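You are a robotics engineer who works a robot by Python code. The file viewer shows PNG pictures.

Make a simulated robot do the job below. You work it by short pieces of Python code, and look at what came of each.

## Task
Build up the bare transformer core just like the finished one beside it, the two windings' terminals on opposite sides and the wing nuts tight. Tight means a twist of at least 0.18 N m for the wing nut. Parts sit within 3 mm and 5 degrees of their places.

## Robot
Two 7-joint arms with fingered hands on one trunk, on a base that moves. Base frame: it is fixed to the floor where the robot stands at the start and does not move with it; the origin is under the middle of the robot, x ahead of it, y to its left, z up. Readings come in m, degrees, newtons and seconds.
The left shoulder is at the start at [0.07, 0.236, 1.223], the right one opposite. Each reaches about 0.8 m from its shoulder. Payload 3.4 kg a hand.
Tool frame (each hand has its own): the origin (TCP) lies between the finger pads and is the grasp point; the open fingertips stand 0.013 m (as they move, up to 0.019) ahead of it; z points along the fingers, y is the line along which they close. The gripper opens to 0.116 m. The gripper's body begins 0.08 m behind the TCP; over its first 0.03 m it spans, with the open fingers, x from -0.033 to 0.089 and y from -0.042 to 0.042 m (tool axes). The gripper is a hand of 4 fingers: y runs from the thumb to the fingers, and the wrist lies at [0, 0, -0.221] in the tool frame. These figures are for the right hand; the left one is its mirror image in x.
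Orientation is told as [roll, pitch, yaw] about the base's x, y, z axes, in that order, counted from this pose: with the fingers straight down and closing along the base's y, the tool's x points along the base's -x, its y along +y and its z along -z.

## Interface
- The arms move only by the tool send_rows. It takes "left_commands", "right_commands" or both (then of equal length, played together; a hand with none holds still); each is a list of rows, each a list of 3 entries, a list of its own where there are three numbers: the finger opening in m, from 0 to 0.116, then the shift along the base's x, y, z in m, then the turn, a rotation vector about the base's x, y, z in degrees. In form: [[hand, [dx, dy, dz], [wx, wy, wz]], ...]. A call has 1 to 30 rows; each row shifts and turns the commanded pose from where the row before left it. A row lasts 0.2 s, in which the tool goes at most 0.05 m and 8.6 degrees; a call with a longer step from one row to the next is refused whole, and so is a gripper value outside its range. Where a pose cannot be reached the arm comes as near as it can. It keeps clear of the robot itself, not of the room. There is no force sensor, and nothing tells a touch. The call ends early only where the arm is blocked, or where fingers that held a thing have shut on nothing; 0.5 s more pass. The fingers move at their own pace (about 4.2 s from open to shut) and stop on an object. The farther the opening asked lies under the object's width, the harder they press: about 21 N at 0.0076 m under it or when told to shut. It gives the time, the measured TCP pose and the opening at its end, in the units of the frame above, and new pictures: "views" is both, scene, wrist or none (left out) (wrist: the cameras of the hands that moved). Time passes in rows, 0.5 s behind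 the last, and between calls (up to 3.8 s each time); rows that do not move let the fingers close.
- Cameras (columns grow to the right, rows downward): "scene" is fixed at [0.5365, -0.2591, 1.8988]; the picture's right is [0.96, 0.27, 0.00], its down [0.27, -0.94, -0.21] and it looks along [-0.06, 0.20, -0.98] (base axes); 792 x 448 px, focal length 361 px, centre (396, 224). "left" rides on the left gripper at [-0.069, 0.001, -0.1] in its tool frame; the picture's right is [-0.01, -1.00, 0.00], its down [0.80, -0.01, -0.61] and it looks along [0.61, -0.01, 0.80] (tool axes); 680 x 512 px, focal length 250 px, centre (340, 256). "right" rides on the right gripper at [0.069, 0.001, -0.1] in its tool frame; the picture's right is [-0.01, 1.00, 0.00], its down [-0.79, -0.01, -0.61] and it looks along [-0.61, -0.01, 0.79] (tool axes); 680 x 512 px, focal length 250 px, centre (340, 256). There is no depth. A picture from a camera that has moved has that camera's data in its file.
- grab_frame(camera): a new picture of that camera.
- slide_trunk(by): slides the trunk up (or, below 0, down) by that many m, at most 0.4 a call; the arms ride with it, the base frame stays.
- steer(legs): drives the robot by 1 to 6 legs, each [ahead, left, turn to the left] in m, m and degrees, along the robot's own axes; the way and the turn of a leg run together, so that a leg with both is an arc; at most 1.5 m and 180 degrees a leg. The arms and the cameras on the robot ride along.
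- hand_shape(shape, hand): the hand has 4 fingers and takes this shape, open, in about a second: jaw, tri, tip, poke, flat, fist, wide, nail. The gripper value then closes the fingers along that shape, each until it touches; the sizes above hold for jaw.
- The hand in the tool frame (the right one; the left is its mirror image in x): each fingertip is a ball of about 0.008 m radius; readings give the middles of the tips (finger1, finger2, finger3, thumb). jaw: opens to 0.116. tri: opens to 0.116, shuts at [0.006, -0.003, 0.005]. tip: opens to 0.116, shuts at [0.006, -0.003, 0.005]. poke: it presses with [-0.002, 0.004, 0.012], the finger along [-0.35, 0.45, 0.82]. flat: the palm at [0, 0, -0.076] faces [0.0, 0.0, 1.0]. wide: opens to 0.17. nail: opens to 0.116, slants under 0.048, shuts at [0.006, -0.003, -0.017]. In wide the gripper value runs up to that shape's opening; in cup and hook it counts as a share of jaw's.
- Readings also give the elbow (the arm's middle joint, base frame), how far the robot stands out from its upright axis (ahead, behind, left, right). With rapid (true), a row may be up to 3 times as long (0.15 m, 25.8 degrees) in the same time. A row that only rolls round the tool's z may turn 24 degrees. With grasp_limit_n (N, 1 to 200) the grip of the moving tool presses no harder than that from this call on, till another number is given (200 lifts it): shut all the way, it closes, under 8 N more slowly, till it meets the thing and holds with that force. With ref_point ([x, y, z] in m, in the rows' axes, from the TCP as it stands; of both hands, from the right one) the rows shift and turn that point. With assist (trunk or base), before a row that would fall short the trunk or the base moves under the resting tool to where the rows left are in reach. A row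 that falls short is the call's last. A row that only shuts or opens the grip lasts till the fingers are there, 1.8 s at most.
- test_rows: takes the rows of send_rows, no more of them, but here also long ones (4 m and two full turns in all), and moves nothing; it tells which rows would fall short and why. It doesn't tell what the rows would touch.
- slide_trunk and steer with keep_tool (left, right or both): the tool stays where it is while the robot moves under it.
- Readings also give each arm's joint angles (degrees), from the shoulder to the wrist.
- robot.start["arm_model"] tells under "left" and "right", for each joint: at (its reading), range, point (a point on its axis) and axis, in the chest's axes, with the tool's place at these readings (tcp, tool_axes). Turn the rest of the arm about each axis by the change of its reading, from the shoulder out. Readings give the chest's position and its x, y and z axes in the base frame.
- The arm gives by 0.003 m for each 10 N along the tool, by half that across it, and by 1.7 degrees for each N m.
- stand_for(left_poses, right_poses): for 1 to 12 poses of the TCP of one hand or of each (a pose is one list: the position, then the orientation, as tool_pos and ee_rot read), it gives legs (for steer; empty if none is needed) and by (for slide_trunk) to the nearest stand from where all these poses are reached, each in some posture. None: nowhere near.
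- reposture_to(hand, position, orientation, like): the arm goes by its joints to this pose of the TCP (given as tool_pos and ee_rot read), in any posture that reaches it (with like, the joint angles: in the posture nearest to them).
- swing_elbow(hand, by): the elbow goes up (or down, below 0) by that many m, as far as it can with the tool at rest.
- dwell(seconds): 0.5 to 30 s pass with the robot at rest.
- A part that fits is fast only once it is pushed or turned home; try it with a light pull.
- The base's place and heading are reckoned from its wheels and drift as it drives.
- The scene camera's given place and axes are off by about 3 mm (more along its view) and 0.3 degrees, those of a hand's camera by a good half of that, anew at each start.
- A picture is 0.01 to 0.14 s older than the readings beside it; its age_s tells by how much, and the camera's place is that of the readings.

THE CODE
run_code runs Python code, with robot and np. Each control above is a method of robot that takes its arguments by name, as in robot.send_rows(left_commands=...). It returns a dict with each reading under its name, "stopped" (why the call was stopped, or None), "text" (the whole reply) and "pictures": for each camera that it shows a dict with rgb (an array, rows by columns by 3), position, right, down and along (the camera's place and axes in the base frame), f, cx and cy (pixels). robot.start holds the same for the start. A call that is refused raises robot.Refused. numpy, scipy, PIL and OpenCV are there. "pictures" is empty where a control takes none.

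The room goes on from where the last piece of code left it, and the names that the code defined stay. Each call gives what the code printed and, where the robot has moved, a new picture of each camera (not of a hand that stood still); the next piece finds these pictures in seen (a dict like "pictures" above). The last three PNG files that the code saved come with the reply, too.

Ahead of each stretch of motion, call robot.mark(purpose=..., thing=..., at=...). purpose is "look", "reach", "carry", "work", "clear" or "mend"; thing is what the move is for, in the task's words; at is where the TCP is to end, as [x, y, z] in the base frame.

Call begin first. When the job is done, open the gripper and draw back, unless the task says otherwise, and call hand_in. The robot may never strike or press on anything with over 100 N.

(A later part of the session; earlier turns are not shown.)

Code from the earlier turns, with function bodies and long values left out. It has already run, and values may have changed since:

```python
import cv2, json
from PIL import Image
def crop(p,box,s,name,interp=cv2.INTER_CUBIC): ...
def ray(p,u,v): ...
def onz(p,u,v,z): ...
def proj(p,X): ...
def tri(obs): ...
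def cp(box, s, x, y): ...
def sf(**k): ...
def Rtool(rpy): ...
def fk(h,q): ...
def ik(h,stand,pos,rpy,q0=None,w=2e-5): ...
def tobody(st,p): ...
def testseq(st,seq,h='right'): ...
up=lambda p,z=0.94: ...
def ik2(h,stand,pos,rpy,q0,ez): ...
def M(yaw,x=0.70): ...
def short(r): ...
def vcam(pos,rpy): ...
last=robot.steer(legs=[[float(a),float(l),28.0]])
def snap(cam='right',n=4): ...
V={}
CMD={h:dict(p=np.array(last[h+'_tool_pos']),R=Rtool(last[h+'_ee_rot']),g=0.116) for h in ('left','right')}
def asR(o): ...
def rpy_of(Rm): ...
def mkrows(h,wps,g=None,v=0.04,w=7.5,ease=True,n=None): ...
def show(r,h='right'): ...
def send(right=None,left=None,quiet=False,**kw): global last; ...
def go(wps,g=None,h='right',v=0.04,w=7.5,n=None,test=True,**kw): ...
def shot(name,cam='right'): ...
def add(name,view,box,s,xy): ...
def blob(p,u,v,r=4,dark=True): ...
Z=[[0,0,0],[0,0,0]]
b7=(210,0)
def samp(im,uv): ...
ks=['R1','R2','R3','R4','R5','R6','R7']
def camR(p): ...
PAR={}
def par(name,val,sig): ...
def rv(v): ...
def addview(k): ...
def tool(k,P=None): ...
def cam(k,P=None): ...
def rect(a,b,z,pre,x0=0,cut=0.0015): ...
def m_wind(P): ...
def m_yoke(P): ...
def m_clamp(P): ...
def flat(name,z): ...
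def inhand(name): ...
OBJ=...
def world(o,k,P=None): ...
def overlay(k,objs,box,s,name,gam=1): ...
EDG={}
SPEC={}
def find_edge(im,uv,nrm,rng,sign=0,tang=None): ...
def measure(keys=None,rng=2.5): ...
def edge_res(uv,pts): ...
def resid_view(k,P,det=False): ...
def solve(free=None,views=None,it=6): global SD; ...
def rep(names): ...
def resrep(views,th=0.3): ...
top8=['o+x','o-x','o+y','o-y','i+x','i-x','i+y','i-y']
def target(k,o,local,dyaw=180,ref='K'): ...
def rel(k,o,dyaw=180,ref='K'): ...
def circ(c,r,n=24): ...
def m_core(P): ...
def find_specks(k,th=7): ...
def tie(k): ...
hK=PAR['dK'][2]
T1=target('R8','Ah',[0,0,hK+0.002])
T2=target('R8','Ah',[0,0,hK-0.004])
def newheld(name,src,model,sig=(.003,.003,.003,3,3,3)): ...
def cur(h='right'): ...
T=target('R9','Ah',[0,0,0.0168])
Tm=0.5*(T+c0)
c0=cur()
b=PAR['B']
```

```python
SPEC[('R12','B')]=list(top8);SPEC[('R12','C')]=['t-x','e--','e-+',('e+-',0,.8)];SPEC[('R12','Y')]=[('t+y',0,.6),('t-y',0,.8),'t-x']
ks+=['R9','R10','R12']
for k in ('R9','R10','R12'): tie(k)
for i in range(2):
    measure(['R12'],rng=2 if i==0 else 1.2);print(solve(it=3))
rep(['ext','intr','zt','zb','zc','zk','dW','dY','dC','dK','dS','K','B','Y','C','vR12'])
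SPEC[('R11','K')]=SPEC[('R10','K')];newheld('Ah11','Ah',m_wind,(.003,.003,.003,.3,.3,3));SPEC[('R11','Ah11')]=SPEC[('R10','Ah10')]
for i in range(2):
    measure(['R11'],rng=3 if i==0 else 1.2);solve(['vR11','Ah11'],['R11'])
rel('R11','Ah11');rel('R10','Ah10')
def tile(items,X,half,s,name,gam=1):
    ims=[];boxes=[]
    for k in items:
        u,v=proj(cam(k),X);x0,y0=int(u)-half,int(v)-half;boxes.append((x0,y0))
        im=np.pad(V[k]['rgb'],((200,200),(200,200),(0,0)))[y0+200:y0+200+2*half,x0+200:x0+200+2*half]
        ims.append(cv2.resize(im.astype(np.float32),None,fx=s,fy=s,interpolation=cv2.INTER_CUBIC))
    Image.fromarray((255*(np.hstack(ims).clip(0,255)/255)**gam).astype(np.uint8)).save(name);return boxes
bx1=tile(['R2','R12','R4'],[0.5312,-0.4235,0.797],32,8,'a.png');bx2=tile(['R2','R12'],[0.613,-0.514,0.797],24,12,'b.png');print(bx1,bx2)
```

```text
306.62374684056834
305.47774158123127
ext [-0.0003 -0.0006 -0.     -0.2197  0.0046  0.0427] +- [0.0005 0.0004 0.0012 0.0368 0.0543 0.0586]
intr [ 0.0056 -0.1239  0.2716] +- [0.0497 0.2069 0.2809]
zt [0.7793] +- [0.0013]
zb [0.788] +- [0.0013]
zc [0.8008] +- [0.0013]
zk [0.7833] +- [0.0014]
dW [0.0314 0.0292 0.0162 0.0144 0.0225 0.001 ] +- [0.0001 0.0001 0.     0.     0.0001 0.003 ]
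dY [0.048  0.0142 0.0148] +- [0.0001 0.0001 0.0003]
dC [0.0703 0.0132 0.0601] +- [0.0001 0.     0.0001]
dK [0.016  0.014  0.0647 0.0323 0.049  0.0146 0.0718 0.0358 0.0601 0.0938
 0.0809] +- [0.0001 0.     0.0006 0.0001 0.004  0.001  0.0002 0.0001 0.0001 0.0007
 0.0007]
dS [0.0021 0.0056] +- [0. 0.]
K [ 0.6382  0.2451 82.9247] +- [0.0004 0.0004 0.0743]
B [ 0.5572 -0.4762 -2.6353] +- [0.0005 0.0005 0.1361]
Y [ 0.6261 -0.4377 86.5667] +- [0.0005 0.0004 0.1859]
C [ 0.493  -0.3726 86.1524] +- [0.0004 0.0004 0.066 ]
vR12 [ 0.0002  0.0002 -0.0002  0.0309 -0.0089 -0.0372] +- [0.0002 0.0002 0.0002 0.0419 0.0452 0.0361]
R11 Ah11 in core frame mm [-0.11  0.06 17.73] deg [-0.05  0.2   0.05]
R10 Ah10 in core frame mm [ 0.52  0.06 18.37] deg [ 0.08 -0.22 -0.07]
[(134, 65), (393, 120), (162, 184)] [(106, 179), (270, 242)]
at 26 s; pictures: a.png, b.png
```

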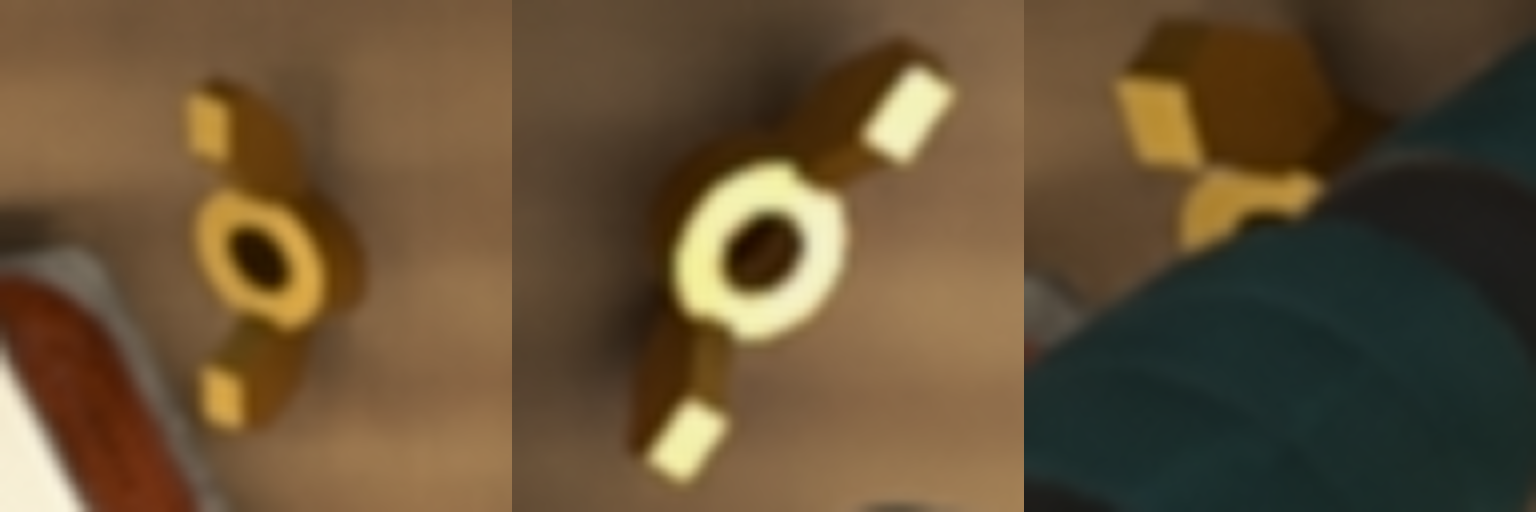

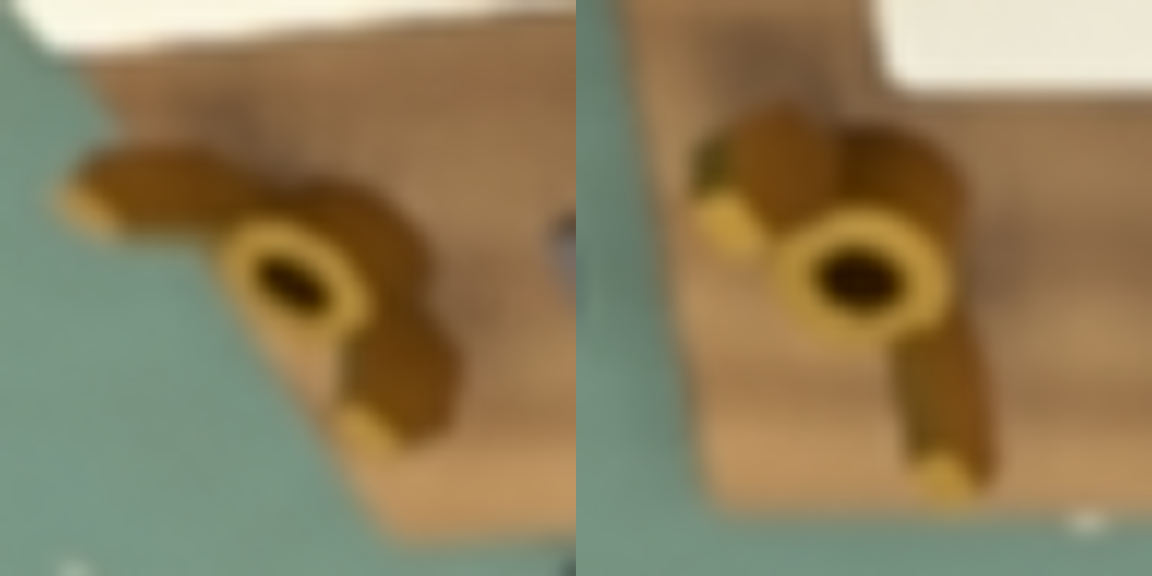

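```python
def trit(views,boxes,half,s,pts):
    return tri([(cam(k),b[0]+(p[0]-i*2*half*s)/s,b[1]+p[1]/s) for i,(k,b,p) in enumerate(zip(views,boxes,pts)) if p])
N1={k:trit(['R2','R12','R4'],bx1,32,8,p) for k,p in dict(hub=[(259,258),(763,252),None],w1=[(208,127),(909,114),(1158,123)],w2=[(223,398),(688,441),None],w1out=[(211,80),(920,52),(1187,20)],w1topout=[(204,94),(938,79),(1152,77)],w1topin=[(212,159),(881,150),(1165,166)]).items()}
N2={k:trit(['R2','R12'],bx2,24,12,p) for k,p in dict(hub=[(292,283),(861,277)],w1=[(85,210),(728,222)],w2=[(367,430),(945,480)]).items()}
RB=rv([0,0,PAR['B'][2]]);tB=np.r_[PAR['B'][:2],PAR['zb']]
for N in (N1,N2):
    for k,(X,e) in N.items(): print(k,X,e,'in B',(RB.T@(X-tB)*1000).round(1),'r',round(np.linalg.norm((X-N['hub'][0])[:2])*1000,1))
    d=N['w2'][0]-N['w1'][0];print('dir',np.degrees(np.arctan2(d[1],d[0])))
```

```text
hub [ 0.5311 -0.4241  0.7961] [[-0.01, -0.04], [-0.02, 0.06]] in B [-28.5  50.8   8.1] r 0.0
w1 [ 0.5205 -0.4182  0.8041] [[-0.01, -0.05], [-0.01, -0.01], [0.04, 0.08]] in B [-39.4  56.3  16.1] r 12.2
w2 [ 0.5419 -0.4301  0.804 ] [[-0.0, -0.01], [-0.01, 0.01]] in B [-17.4  45.4  16.1] r 12.4
w1out [ 0.5172 -0.4168  0.8001] [[1.69, 0.17], [-0.1, -0.65], [-2.16, 1.39]] in B [-42.7  57.5  12.2] r 15.7
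w1topout [ 0.5182 -0.4167  0.8042] [[0.48, 0.27], [0.05, -0.29], [-0.67, 0.18]] in B [-41.6  57.6  16.3] r 14.8
w1topin [ 0.5227 -0.4196  0.804 ] [[-0.4, -0.29], [-0.02, 0.05], [0.72, 0.14]] in B [-37.1  55.   16. ] r 9.6
dir -28.948471866477178
hub [ 0.6124 -0.5148  0.796 ] [[0.0, -0.01], [-0.01, 0.01]] in B [ 56.9 -36.    8. ] r 0.0
w1 [ 0.6012 -0.5201  0.8038] [[-0.01, 0.02], [0.01, -0.02]] in B [ 46.  -41.8  15.8] r 12.4
w2 [ 0.6236 -0.5099  0.8039] [[-0.02, 0.05], [0.03, -0.06]] in B [ 67.9 -30.6  15.9] r 12.2
dir 24.57429111059932
at 26 s; pictures: none, as the robot has not moved
```

```python
off=tool('R12')[0]-V['R12']['cmd']['p'];print(off)
yB=PAR['B'][2]
def inB(x,y,zc): return np.r_[tB+RB@np.array([x,y,zc+5])/1000-off,yB]
r1=mkrows('right',[inB(-2,-1,30)],g=0.066,v=0.014)
send(right=r1)
go([inB(-2,-4,23.7),inB(-2,-10,22.5),inB(-1.5,-8,18),inB(-1,-7.3,11.5)],v=0.004)
shot('R13');addview('R13');overlay('R13',['B'],(190,110,540,360),4,'a.png')
```

```text
[-0.0016  0.0005 -0.0004]
t 27.1 stopped None pos [0.5552, -0.477, 0.8245] rot [0.2, -0.1, -2.5] open 0.0647 err mm [-1.6  0.6  1.1]
   q [48.5, 110.5, -108.6, 76.6, 129.6, -41.1, -114.6] tips [[0.0194, 0.04, 0.0049], [-0.0191, 0.0404, 0.0052], [-0.0195, -0.0405, 0.0048], [0.0191, -0.0415, 0.0046]] chest z 1.2233
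t 29.1 stopped None pos [0.5567, -0.4826, 0.8054] rot [0.2, -0.1, -2.5] open 0.0658 err mm [-0.8  1.3  0.5]
   q [50.7, 106.8, -113.4, 72.0, 133.6, -40.0, -118.0] tips [[0.02, 0.0408, 0.0047], [-0.0187, 0.0409, 0.0053], [-0.0191, -0.0406, 0.0052], [0.0186, -0.0411, 0.0039]] chest z 1.2233
at 29 s; pictures: scene, right, a.png
```

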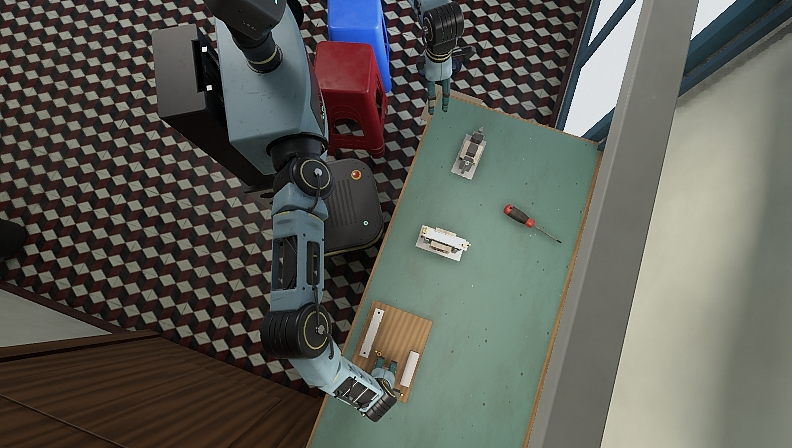

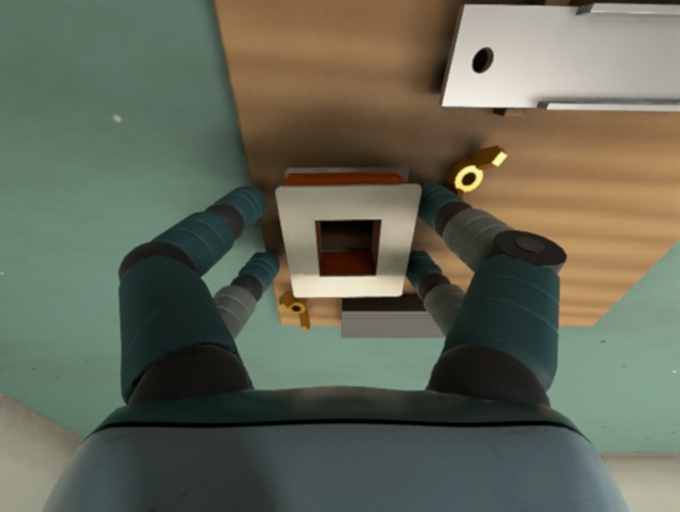

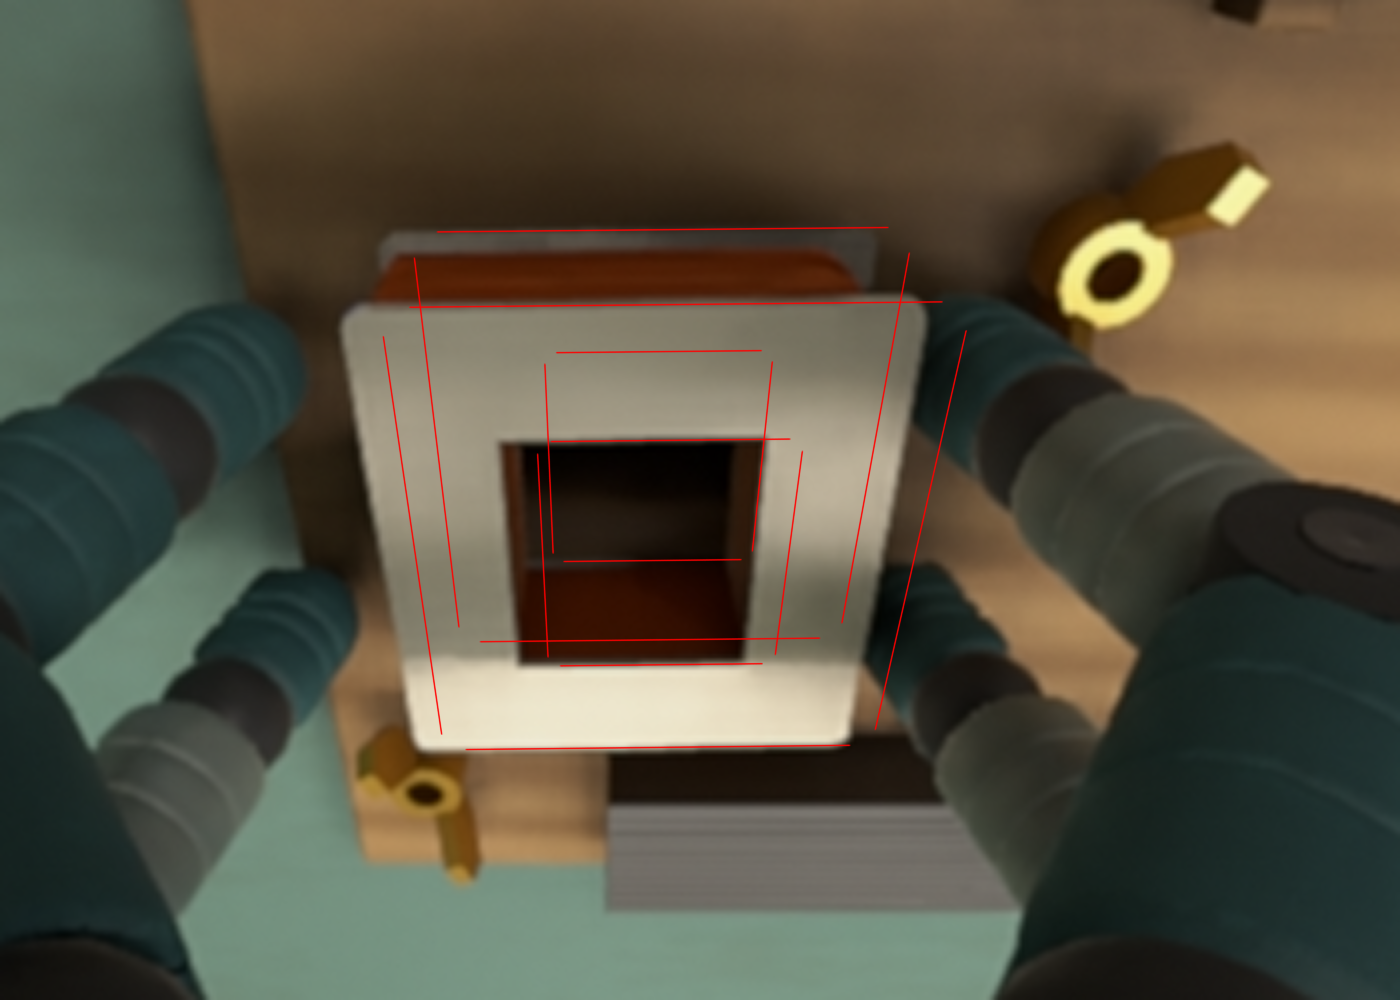

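```python
d=(RB@[0.001,0.001,-0.0005]).tolist()
send(right=[[0.048,d,[0,0,0]],[0.048]+Z,[0.048]+Z])
shot('R14');addview('R14');newheld('Bh','Ah',m_wind);SPEC[('R14','Bh')]=top8
for r_ in (5,2,1.2):
    measure(['R14'],rng=r_);solve(['Bh'],['R14'])
rep(['Bh']);resrep(['R14']);overlay('R14',['Bh'],(190,110,540,360),3,'a.png')
print(proj(V['L1'],[[0.609,0.249,0.868],[0.606,0.22,0.90],[0.606,0.20,0.905],[0.61,0.17,0.915]]))
assert 0.049<last['right_opening']<0.06 and abs(PAR['Bh'][3:]).max()<4
robot.mark(purpose='carry',thing='copper winding',at=[0.638,0.245,0.839])
c0=cur()
go([[c0[0],c0[1],0.84,c0[5]],[0.61,-0.36,0.915,-22],[0.685,-0.08,0.94,-58],[0.636,0.205,0.908,-95]],v=0.045)
shot('R15');addview('R15');V['L2']=snap('left');crop(V['L2'],(380,0,680,160),4,'b.png');overlay('R15',['K','Bh'],(230,0,450,310),3,'c.png')
```

```text
t 30.2 stopped None pos [0.558, -0.4841, 0.8031] rot [0.2, -0.1, -2.5] open 0.0521 err mm [-0.5 -1.1 -1.3]
   q [50.8, 106.5, -113.5, 71.8, 133.7, -39.9, -118.1] tips [[0.019, 0.0347, 0.0046], [-0.0185, 0.0356, 0.0046], [-0.0195, -0.0341, 0.0046], [0.019, -0.033, 0.0027]] chest z 1.2233
Bh [ 0.0001  0.001  -0.0157 -0.129  -0.0217  0.35  ] +- [0.0002 0.0001 0.0002 0.3865 0.2127 0.1712]
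R14 [('Bh:o-x', -0.4)]
[[468.2619  21.4443]
 [511.828   45.9395]
 [533.9406  62.3311]
 [574.0053  80.7927]]
t 35.3 stopped None pos [0.6352, 0.2052, 0.9091] rot [-0.2, 0.1, -95.0] open 0.0525 err mm [-0.8  0.2  1.1]
   q [49.6, 22.8, -49.8, 86.8, 50.5, -105.2, 78.1] tips [[0.019, 0.0347, 0.0046], [-0.0191, 0.0364, 0.005], [-0.0195, -0.0341, 0.0046], [0.0175, -0.0335, 0.004]] chest z 1.2232
at 35 s; pictures: scene, right, a.png, b.png, c.png
```

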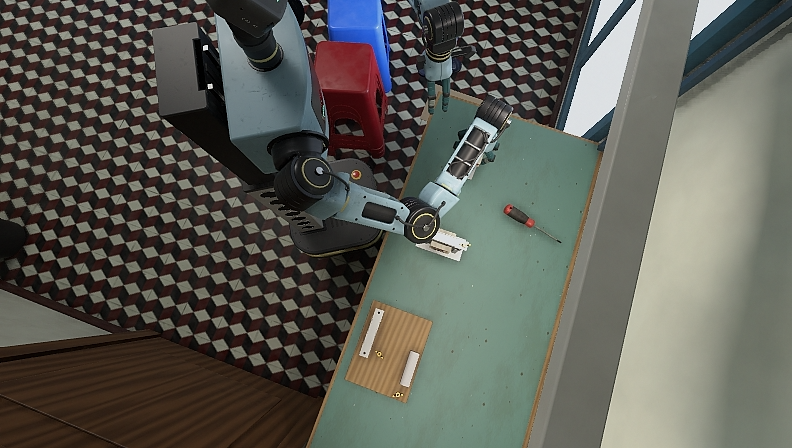

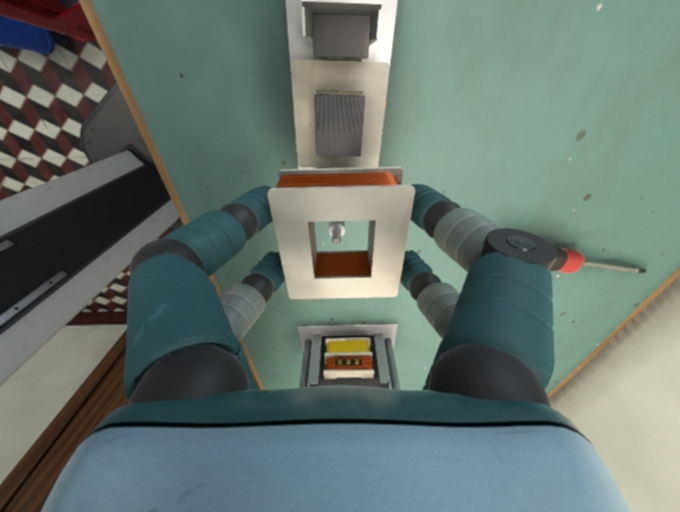

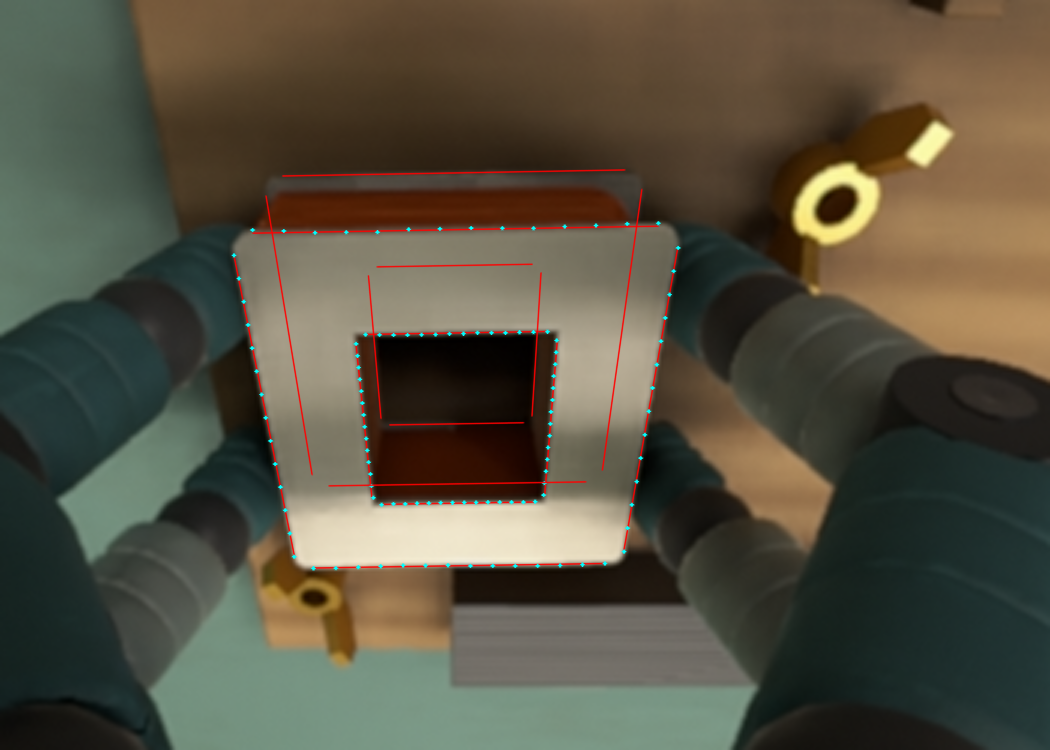

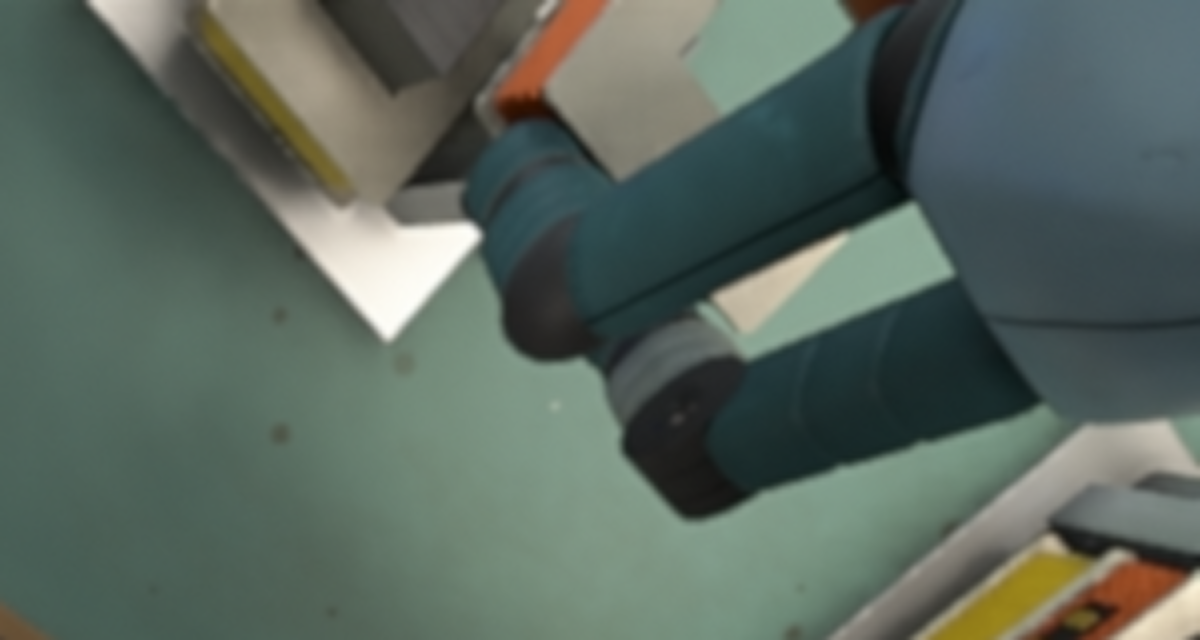

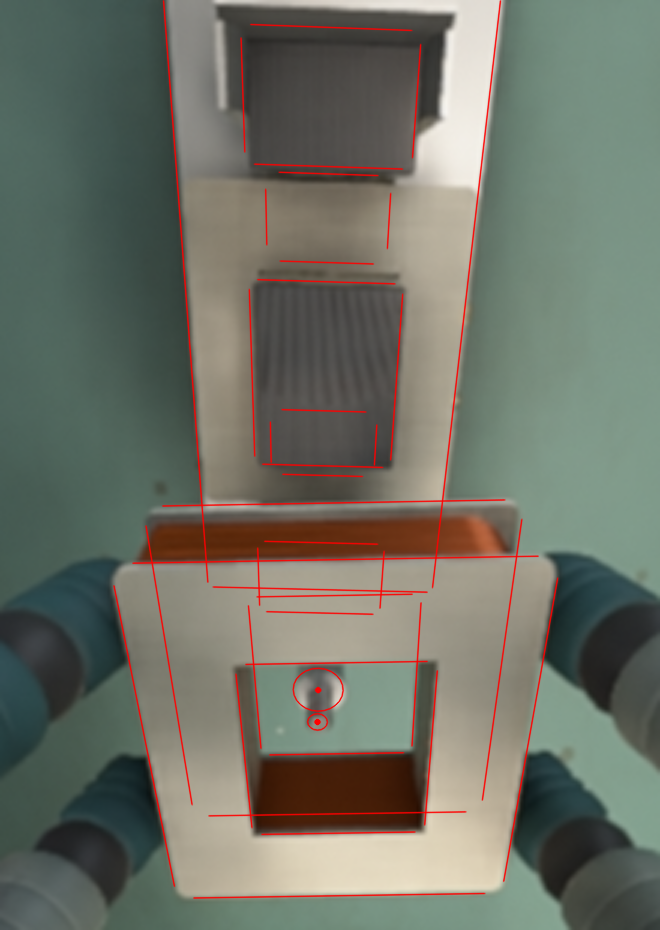

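```python
SPEC[('R15','K')]=['c+y','c-y','c-x',('f-y',0,.2),('f+y',0,.2),('p+y',.75,.9),('p-y',.75,.9),('Q-',0.15,.35,-1),('Q-',0.65,.85,-1)];SPEC[('R15','Bh')]=SPEC[('R7','Ah')]
SPEC.pop(('R14','Bh'));EDG.pop(('R14','Bh'));tie('R15')
for r_ in (2.5,1.2):
    measure(['R15'],rng=r_);solve(['vR15','Bh'],['R15'])
rep(['vR15','Bh']);resrep(['R15']);rel('R15','Bh');hK=PAR['dK'][2]
T=target('R15','Bh',[0,0,hK+0.004]);print(T)
m=T.copy();m[1]-=0.004;m[0]-=0.0005;m[2]+=0.024
go([m,T],v=0.015)
shot('R16');addview('R16');tie('R16')
KHOV=['p+x',('p+y',.66,1),('p-y',.66,1),('S+',0,1,-1),('Q+',0.3,.7,-1)]
SPEC[('R16','K')]=KHOV+['f-x',('f-y',0,.2),('f+y',0,.2)];SPEC[('R16','Bh')]=top8
for r_ in (2.5,1.2):
    measure(['R16'],rng=r_);solve(['vR16','Bh'],['R15','R16'])
rep(['vR16','Bh']);resrep(['R16']);rel('R16','Bh');overlay('R16',['K','Bh'],(230,0,450,310),4,'a.png')
```

```text
vR15 [-0.0005  0.0005  0.      0.0487  0.0117  0.0018] +- [0.0001 0.0001 0.0001 0.0427 0.0308 0.0201]
Bh [ 0.0001  0.0009 -0.0159 -0.1697  0.0191  0.687 ] +- [0.0001 0.0001 0.0002 0.2232 0.1607 0.1396]
R15 [('Bh:ib+y', -0.38), ('K:c-x', 0.15), ('sp16:', [-0.6, 0.7])]
R15 Bh in core frame mm [-39.96  -2.47 109.77] deg [ 0.36 -0.18  2.72]
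[  0.6384   0.2451   0.867    0.3555  -0.1822 -97.7166]
t 37.0 stopped None pos [0.6371, 0.2447, 0.8669] rot [0.3, -0.3, -97.7] open 0.0525 err mm [-1.3 -0.4 -0.1]
   q [50.8, 14.2, -53.2, 73.2, 45.7, -98.7, 78.5] tips [[0.019, 0.0347, 0.0046], [-0.0191, 0.0364, 0.005], [-0.0195, -0.0341, 0.0046], [0.0175, -0.0335, 0.004]] chest z 1.2232
vR16 [-0.0001  0.0013  0.0003  0.0247 -0.0018 -0.0118] +- [0.     0.     0.0001 0.0272 0.0249 0.0174]
Bh [ 0.0002  0.0009 -0.0159 -0.1909 -0.0313  0.6963] +- [0.0001 0.0001 0.0001 0.193  0.1301 0.1055]
R16 [('Bh:o+x', -0.02), ('Bh:i-x', 0.44), ('K:p+x', -0.16), ('K:f-x', 0.12), ('K:f-y', 0.56), ('sp35:', [0.8, -0.1])]
R16 Bh in core frame mm [-0.02  0.05 68.33] deg [-0.09  0.3   0.05]
at 37 s; pictures: scene, right, a.png
```

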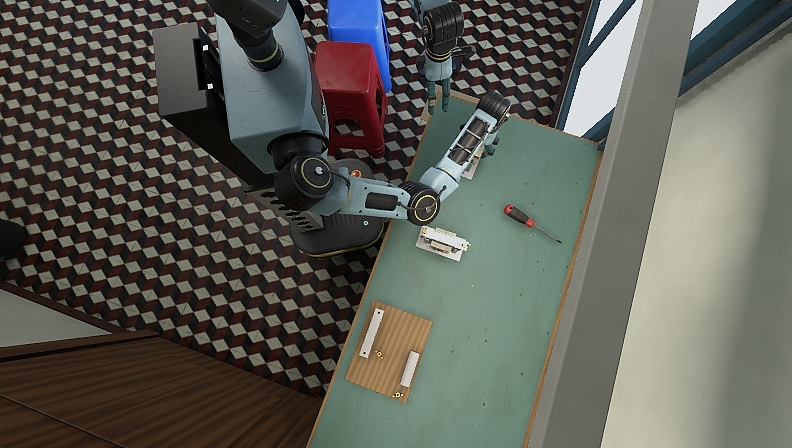

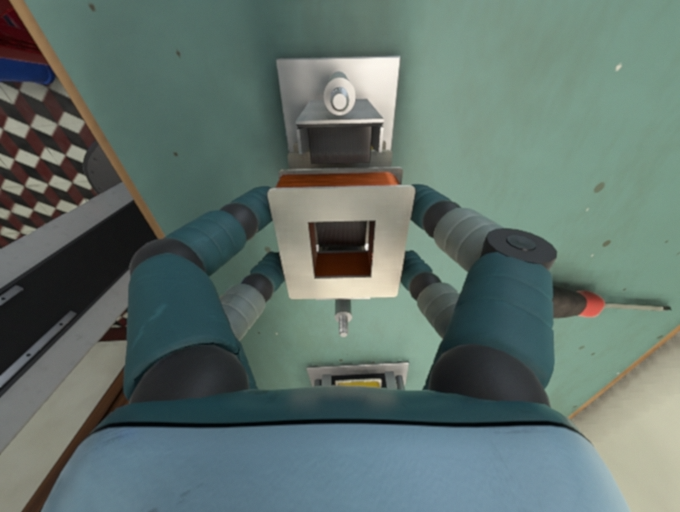

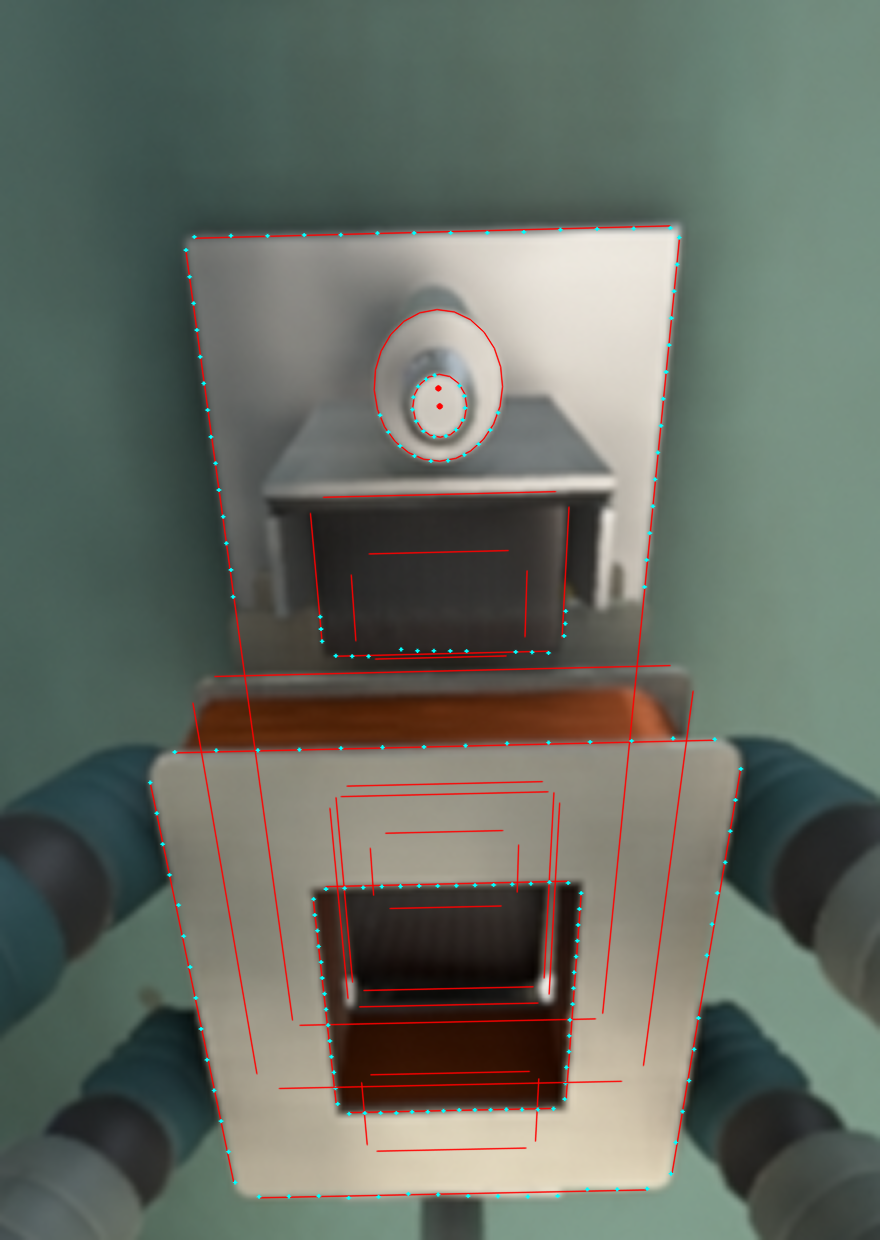

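```python
def check(k,held,src,model,kspec,hspec,rngs=(2.5,1.2),dyaw=180):
    shot(k);addview(k);tie(k);newheld(held,src,model);SPEC[(k,'K')]=kspec;SPEC[(k,held)]=hspec
    for r_ in rngs:
        measure([k],rng=r_);solve(['v'+k,held],[k])
    rep(['v'+k,held]);resrep([k]);rel(k,held,dyaw)
    to,Ro=OBJ[held][1](PAR,k);tk,Rk=OBJ['K'][1](PAR,k);return Rk.T@(to-tk)
c0=cur();c0[2]-=0.008
go([c0],v=0.003)
x=check('R17','Bh17','Bh',m_wind,KHOV,top8)
assert x[2]<hK-0.003
T=target('R17','Bh',[0,0,0.0402]);c0=cur();Tm=0.5*(T+c0);Tm[2]=T[2]
go([Tm],v=0.006)
x=check('R18','Bh18','Bh',m_wind,KHOV+['c+y','c-y'],['o+x',('o+y',.1,1),('o-y',.1,1),('o-x',0,.1),('o-x',.9,1)])
overlay('R18',['K','Bh18'],(220,30,460,370),3,'a.png')
```

```text
t 38.3 stopped None pos [0.6374, 0.2449, 0.8603] rot [0.2, -0.3, -97.7] open 0.0525 err mm [-1.  -0.2  1.3]
   q [50.2, 14.1, -53.4, 72.6, 45.3, -97.7, 78.3] tips [[0.019, 0.0347, 0.0046], [-0.0191, 0.0364, 0.005], [-0.0195, -0.0341, 0.0046], [0.0175, -0.0335, 0.004]] chest z 1.2232
vR17 [-0.0005  0.0006 -0.      0.0085 -0.0512 -0.0099] +- [0.     0.     0.0001 0.0274 0.0259 0.0183]
Bh17 [ 0.0002  0.0009 -0.0161 -0.2023  0.1836  0.6898] +- [0.0002 0.0001 0.0002 0.3927 0.2113 0.1758]
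R17 [('Bh17:o-x', -0.41), ('K:p+x', -0.22)]
R17 Bh17 in core frame mm [-0.37  0.54 60.76] deg [-0.04  0.09  0.01]
t 39.6 stopped None pos [0.6372, 0.2455, 0.8412] rot [0.3, -0.3, -97.6] open 0.0525 err mm [-1.5  0.4  2.9]
   q [49.2, 13.3, -54.1, 69.7, 44.2, -94.8, 77.2] tips [[0.019, 0.0347, 0.0046], [-0.0191, 0.0364, 0.005], [-0.0195, -0.0341, 0.0046], [0.0177, -0.0334, 0.0041]] chest z 1.2245
vR18 [ 0.0003  0.0006  0.0001  0.0561  0.014  -0.0717] +- [0.     0.     0.0001 0.0257 0.0238 0.0172]
Bh18 [ 0.0002  0.0009 -0.0157 -0.5069 -0.064   0.8733] +- [0.0002 0.0001 0.0002 0.5119 0.2572 0.2053]
R18 [('Bh18:o-x', -0.04), ('K:p+x', -0.26), ('K:c+y', -0.58), ('K:c-y', [1.1, 1.2]), ('sp40:', [0.7, 0.1])]
R18 Bh18 in core frame mm [ 0.43 -0.16 41.7 ] deg [0.21 0.28 0.22]
at 40 s; pictures: scene, right, a.png
```

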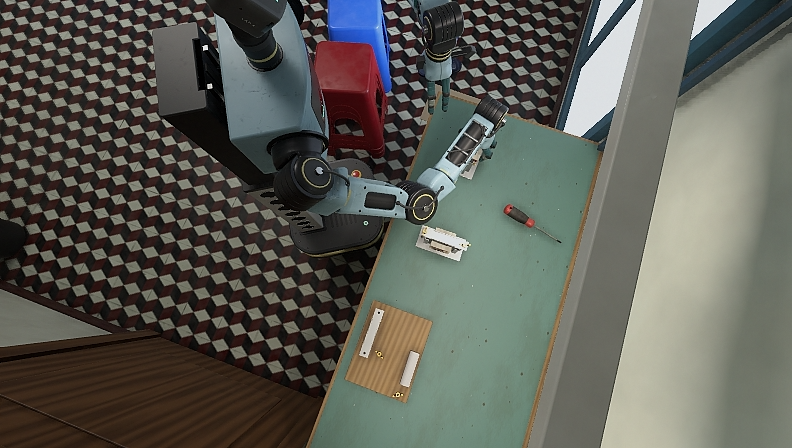

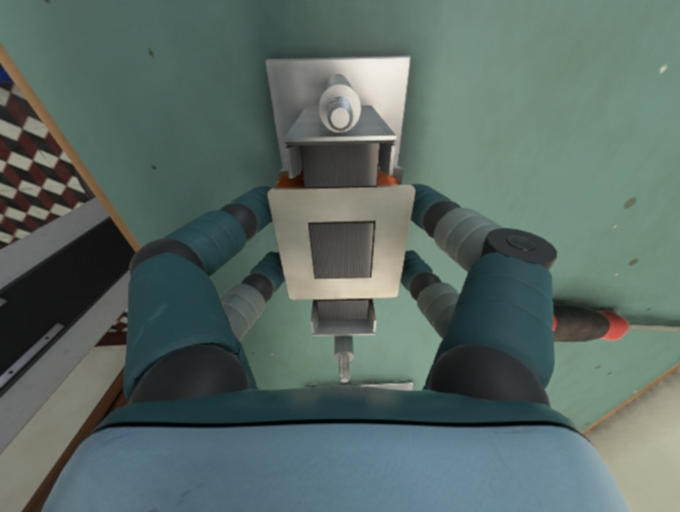

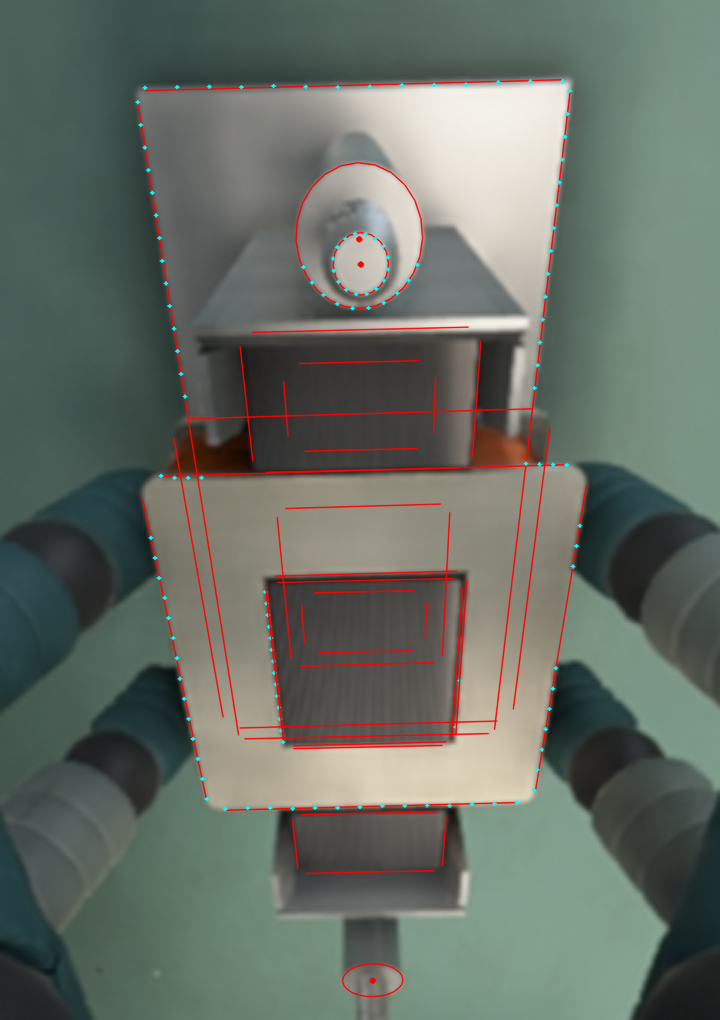

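```python
robot.mark(purpose='clear',thing='copper winding',at=[0.639,0.245,0.895])
send(right=[[0.072]+Z])
x=check('R19','Bh19','Bh18',m_wind,KHOV,['o+x',('o+y',.1,1),('o-y',.1,1),('o-x',0,.1),('o-x',.9,1)],rngs=(3,1.2))
robot.mark(purpose='reach',thing='yoke',at=[0.626,-0.438,0.8035])
c0=cur();y=PAR['Y'];off=tool('R12')[0]-V['R12']['cmd']['p']
rows=mkrows('right',[[c0[0],c0[1],0.885,c0[5]],[0.645,0.20,0.925,-97],[0.685,-0.07,0.935,-96],[0.645,-0.35,0.885,-94],[y[0]-off[0],y[1]-off[1],0.835,y[2]-180]],v=0.045)
for i,r in enumerate(rows): r[0]=0.072 if i<3 else 0.048
print(robot.test_rows(right_commands=rows)['text'][:200])
send(right=rows)
shot('R20');addview('R20');tie('R20');overlay('R20',['Y','C'],(60,0,500,330),3,'a.png');V['L3']=snap('left');crop(V['L3'],(390,0,580,95),7,'b.png')
```

```text
t 40.8 stopped None pos [0.6379, 0.2449, 0.8397] rot [0.3, -0.3, -97.6] open 0.0737 err mm [-0.8 -0.2  1.4]
   q [49.1, 13.4, -54.1, 69.7, 44.2, -94.7, 77.1] tips [[0.0196, 0.0434, 0.0048], [-0.0185, 0.0442, 0.0048], [-0.0195, -0.0439, 0.0056], [0.0194, -0.0449, 0.0052]] chest z 1.2243
vR19 [-0.0002  0.0005 -0.      0.0075  0.0171 -0.0115] +- [0.     0.     0.0001 0.0266 0.0237 0.0179]
Bh19 [-0.      0.0006 -0.0143 -0.4843 -0.2488  0.8218] +- [0.0002 0.0001 0.0002 0.4855 0.2443 0.1994]
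R19 [('K:p+x', -0.31)]
R19 Bh19 in core frame mm [ 0.01 -0.1  41.26] deg [0.22 0.52 0.16]
every row is in reach
right fingertips at the last pose, as now bent (base frame): [[0.672, -0.422, 0.831], [0.669, -0.46, 0.831], [0.581, -0.454, 0.831], [0.583, -0.416, 0.831]]
t 45.9 stopped None pos [0.6255, -0.4378, 0.8352] rot [-0.1, -0.1, -93.5] open 0.0478 err mm [-2.2  0.5  0.2]
   q [27.6, 104.3, -83.0, 73.5, 127.6, -45.3, -14.0] tips [[0.0189, 0.0314, 0.0047], [-0.0191, 0.0315, 0.004], [-0.0194, -0.0318, 0.0038], [0.0195, -0.0314, 0.0052]] chest z 1.2232
at 46 s; pictures: scene, right, a.png, b.png
```

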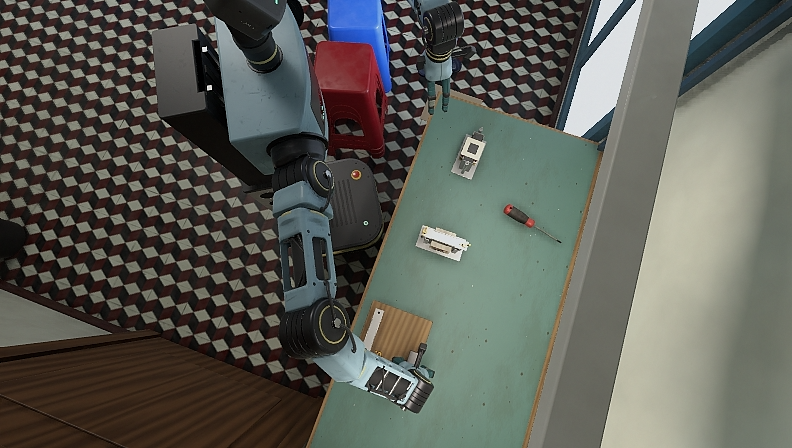

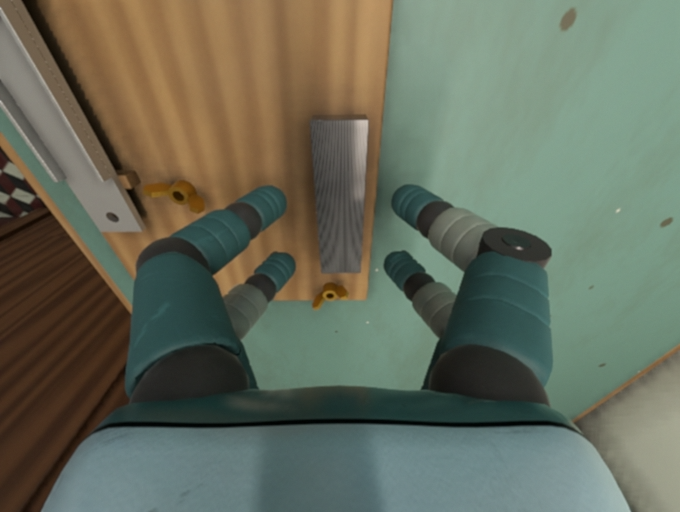

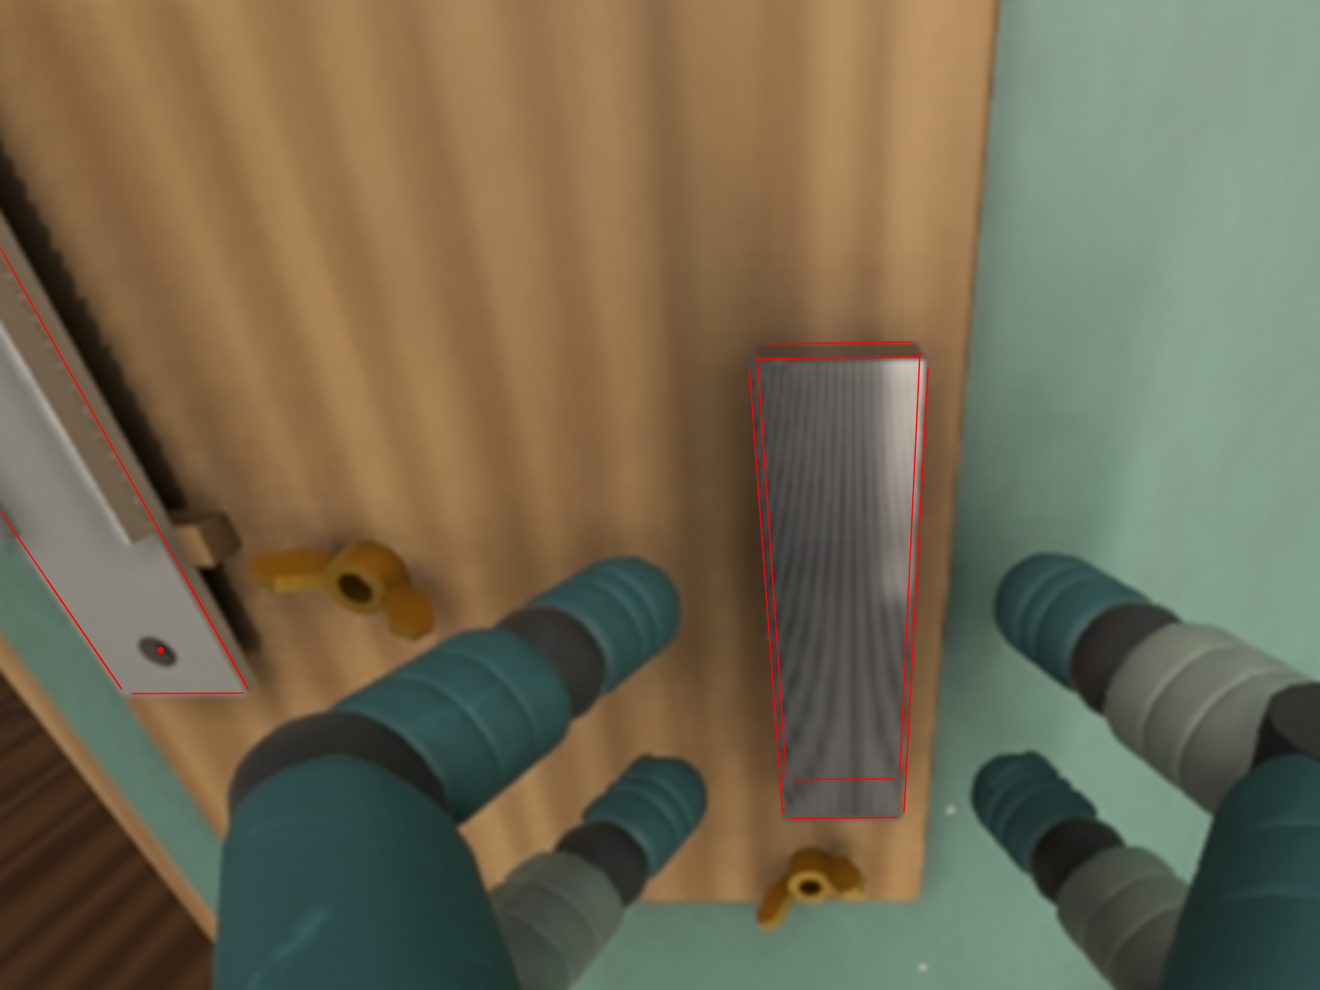

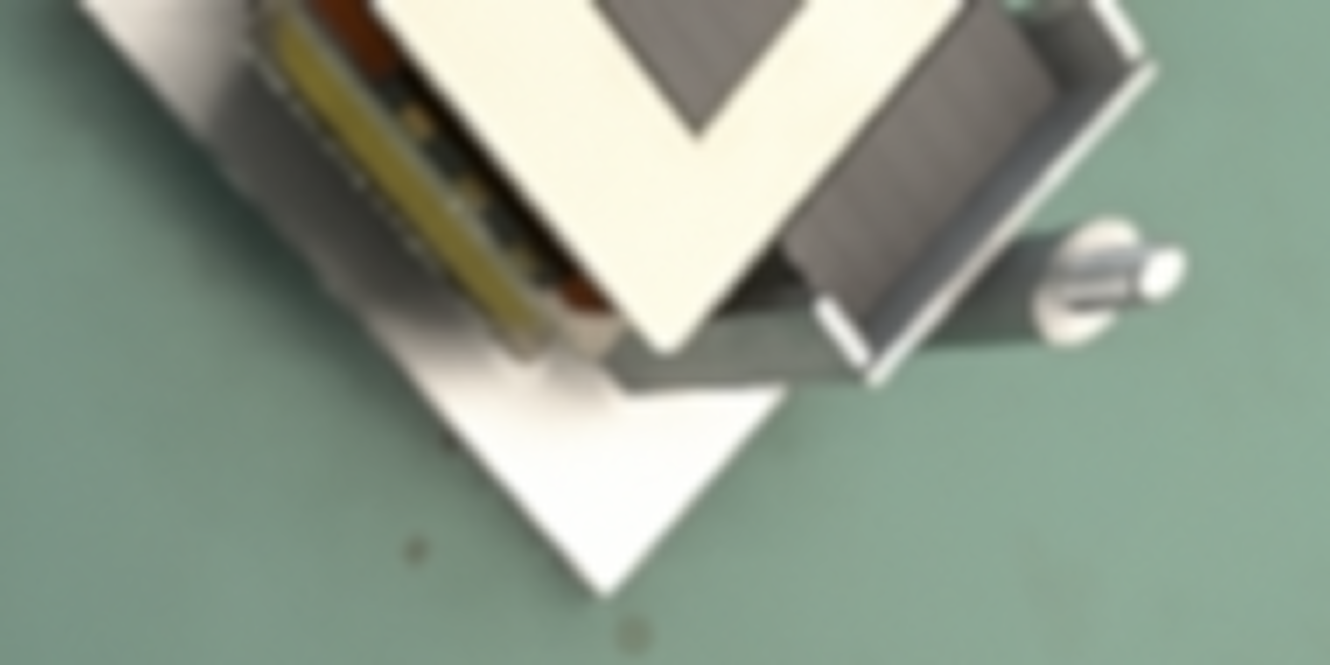

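```python
SPEC[('R20','Y')]=['t+y','t-y','t-x',('t+x',0,.3)];SPEC[('R20','C')]=['t-x']
for r_ in (2,1.2):
    measure(['R20'],rng=r_);solve(['vR20','Y','dY'],['R2','R3','R4','R12','R20'])
rep(['vR20','Y','dY'])
off=tool('R20')[0]-V['R20']['cmd']['p'];y=PAR['Y']
go([[y[0]-off[0],y[1]-off[1],0.8035-off[2],y[2]-180]],g=0.042,v=0.014)
send(right=[[0.018]+Z,[0.018]+Z])
shot('R21');addview('R21');tie('R21')
newheld('Yh',np.array([0,0.0005,-0.0155,0,0,0]),m_yoke,(.003,.003,.0006,1,1,3));SPEC[('R21','Yh')]=['t+y','t-y','t+x',('t-x',.7,1)]
overlay('R21',['Yh'],(220,60,460,350),4,'a.png')
tK,RK=OBJ['K'][1](PAR,'R7')
b11=(200,100)
for n_,a,b in [('end in L',(441,46),(198,196)),('end in R',(843,42),(658,200)),('wing R tip in',(815,218),(618,332)),('wing R root in',(828,68),(637,222)),('wing L tip in',(463,220),(224,330)),('leg end R',(790,98),None)]:
    if b:
        X,e=tri([(cam('R7'),*cp(b7,5,*a)),(cam('R11'),*cp(b11,3,*b))]);print(n_,(RK.T@(X-tK)*1000).round(1),e)
```

```text
vR20 [ 0.0001  0.0003 -0.0004  0.0369  0.0025 -0.0335] +- [0.0002 0.0001 0.0002 0.0555 0.0457 0.0424]
Y [ 0.626  -0.4377 86.5427] +- [0.0002 0.0001 0.1222]
dY [0.048  0.0141 0.0148] +- [0.0001 0.0001 0.0002]
t 47.2 stopped None pos [0.6282, -0.4378, 0.8041] rot [-0.1, -0.1, -93.5] open 0.0408 err mm [0.3 0.3 0.8]
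   q [27.1, 99.0, -85.1, 68.8, 129.2, -42.9, -15.7] tips [[0.0189, 0.0274, 0.0052], [-0.0193, 0.0288, 0.0055], [-0.0183, -0.0293, 0.0048], [0.0193, -0.0289, 0.0052]] chest z 1.2232
t 48.4 stopped None pos [0.6258, -0.4388, 0.8039] rot [-0.1, -0.1, -93.5] open 0.0243 err mm [-2.1 -0.7  0.6]
   q [27.1, 99.0, -85.1, 68.9, 129.1, -42.8, -15.7] tips [[0.0194, 0.0188, 0.0045], [-0.0183, 0.0193, 0.0043], [-0.0185, -0.019, 0.0041], [0.0192, -0.019, 0.0042]] chest z 1.2232
end in L [50.7 17.3 73.8] [[-0.6, -0.31], [1.17, 0.37]]
end in R [ 50.6 -17.6  73.4] [[0.2, -0.13], [-0.4, 0.15]]
wing R tip in [ 39.2 -16.3  73. ] [[0.7, -0.33], [-1.3, 0.31]]
wing R root in [ 49.  -16.3  73.5] [[0.02, -0.01], [-0.03, 0.01]]
wing L tip in [39.4 16.8 73.5] [[-1.07, -0.4], [1.96, 0.41]]
at 48 s; pictures: scene, right, a.png
```

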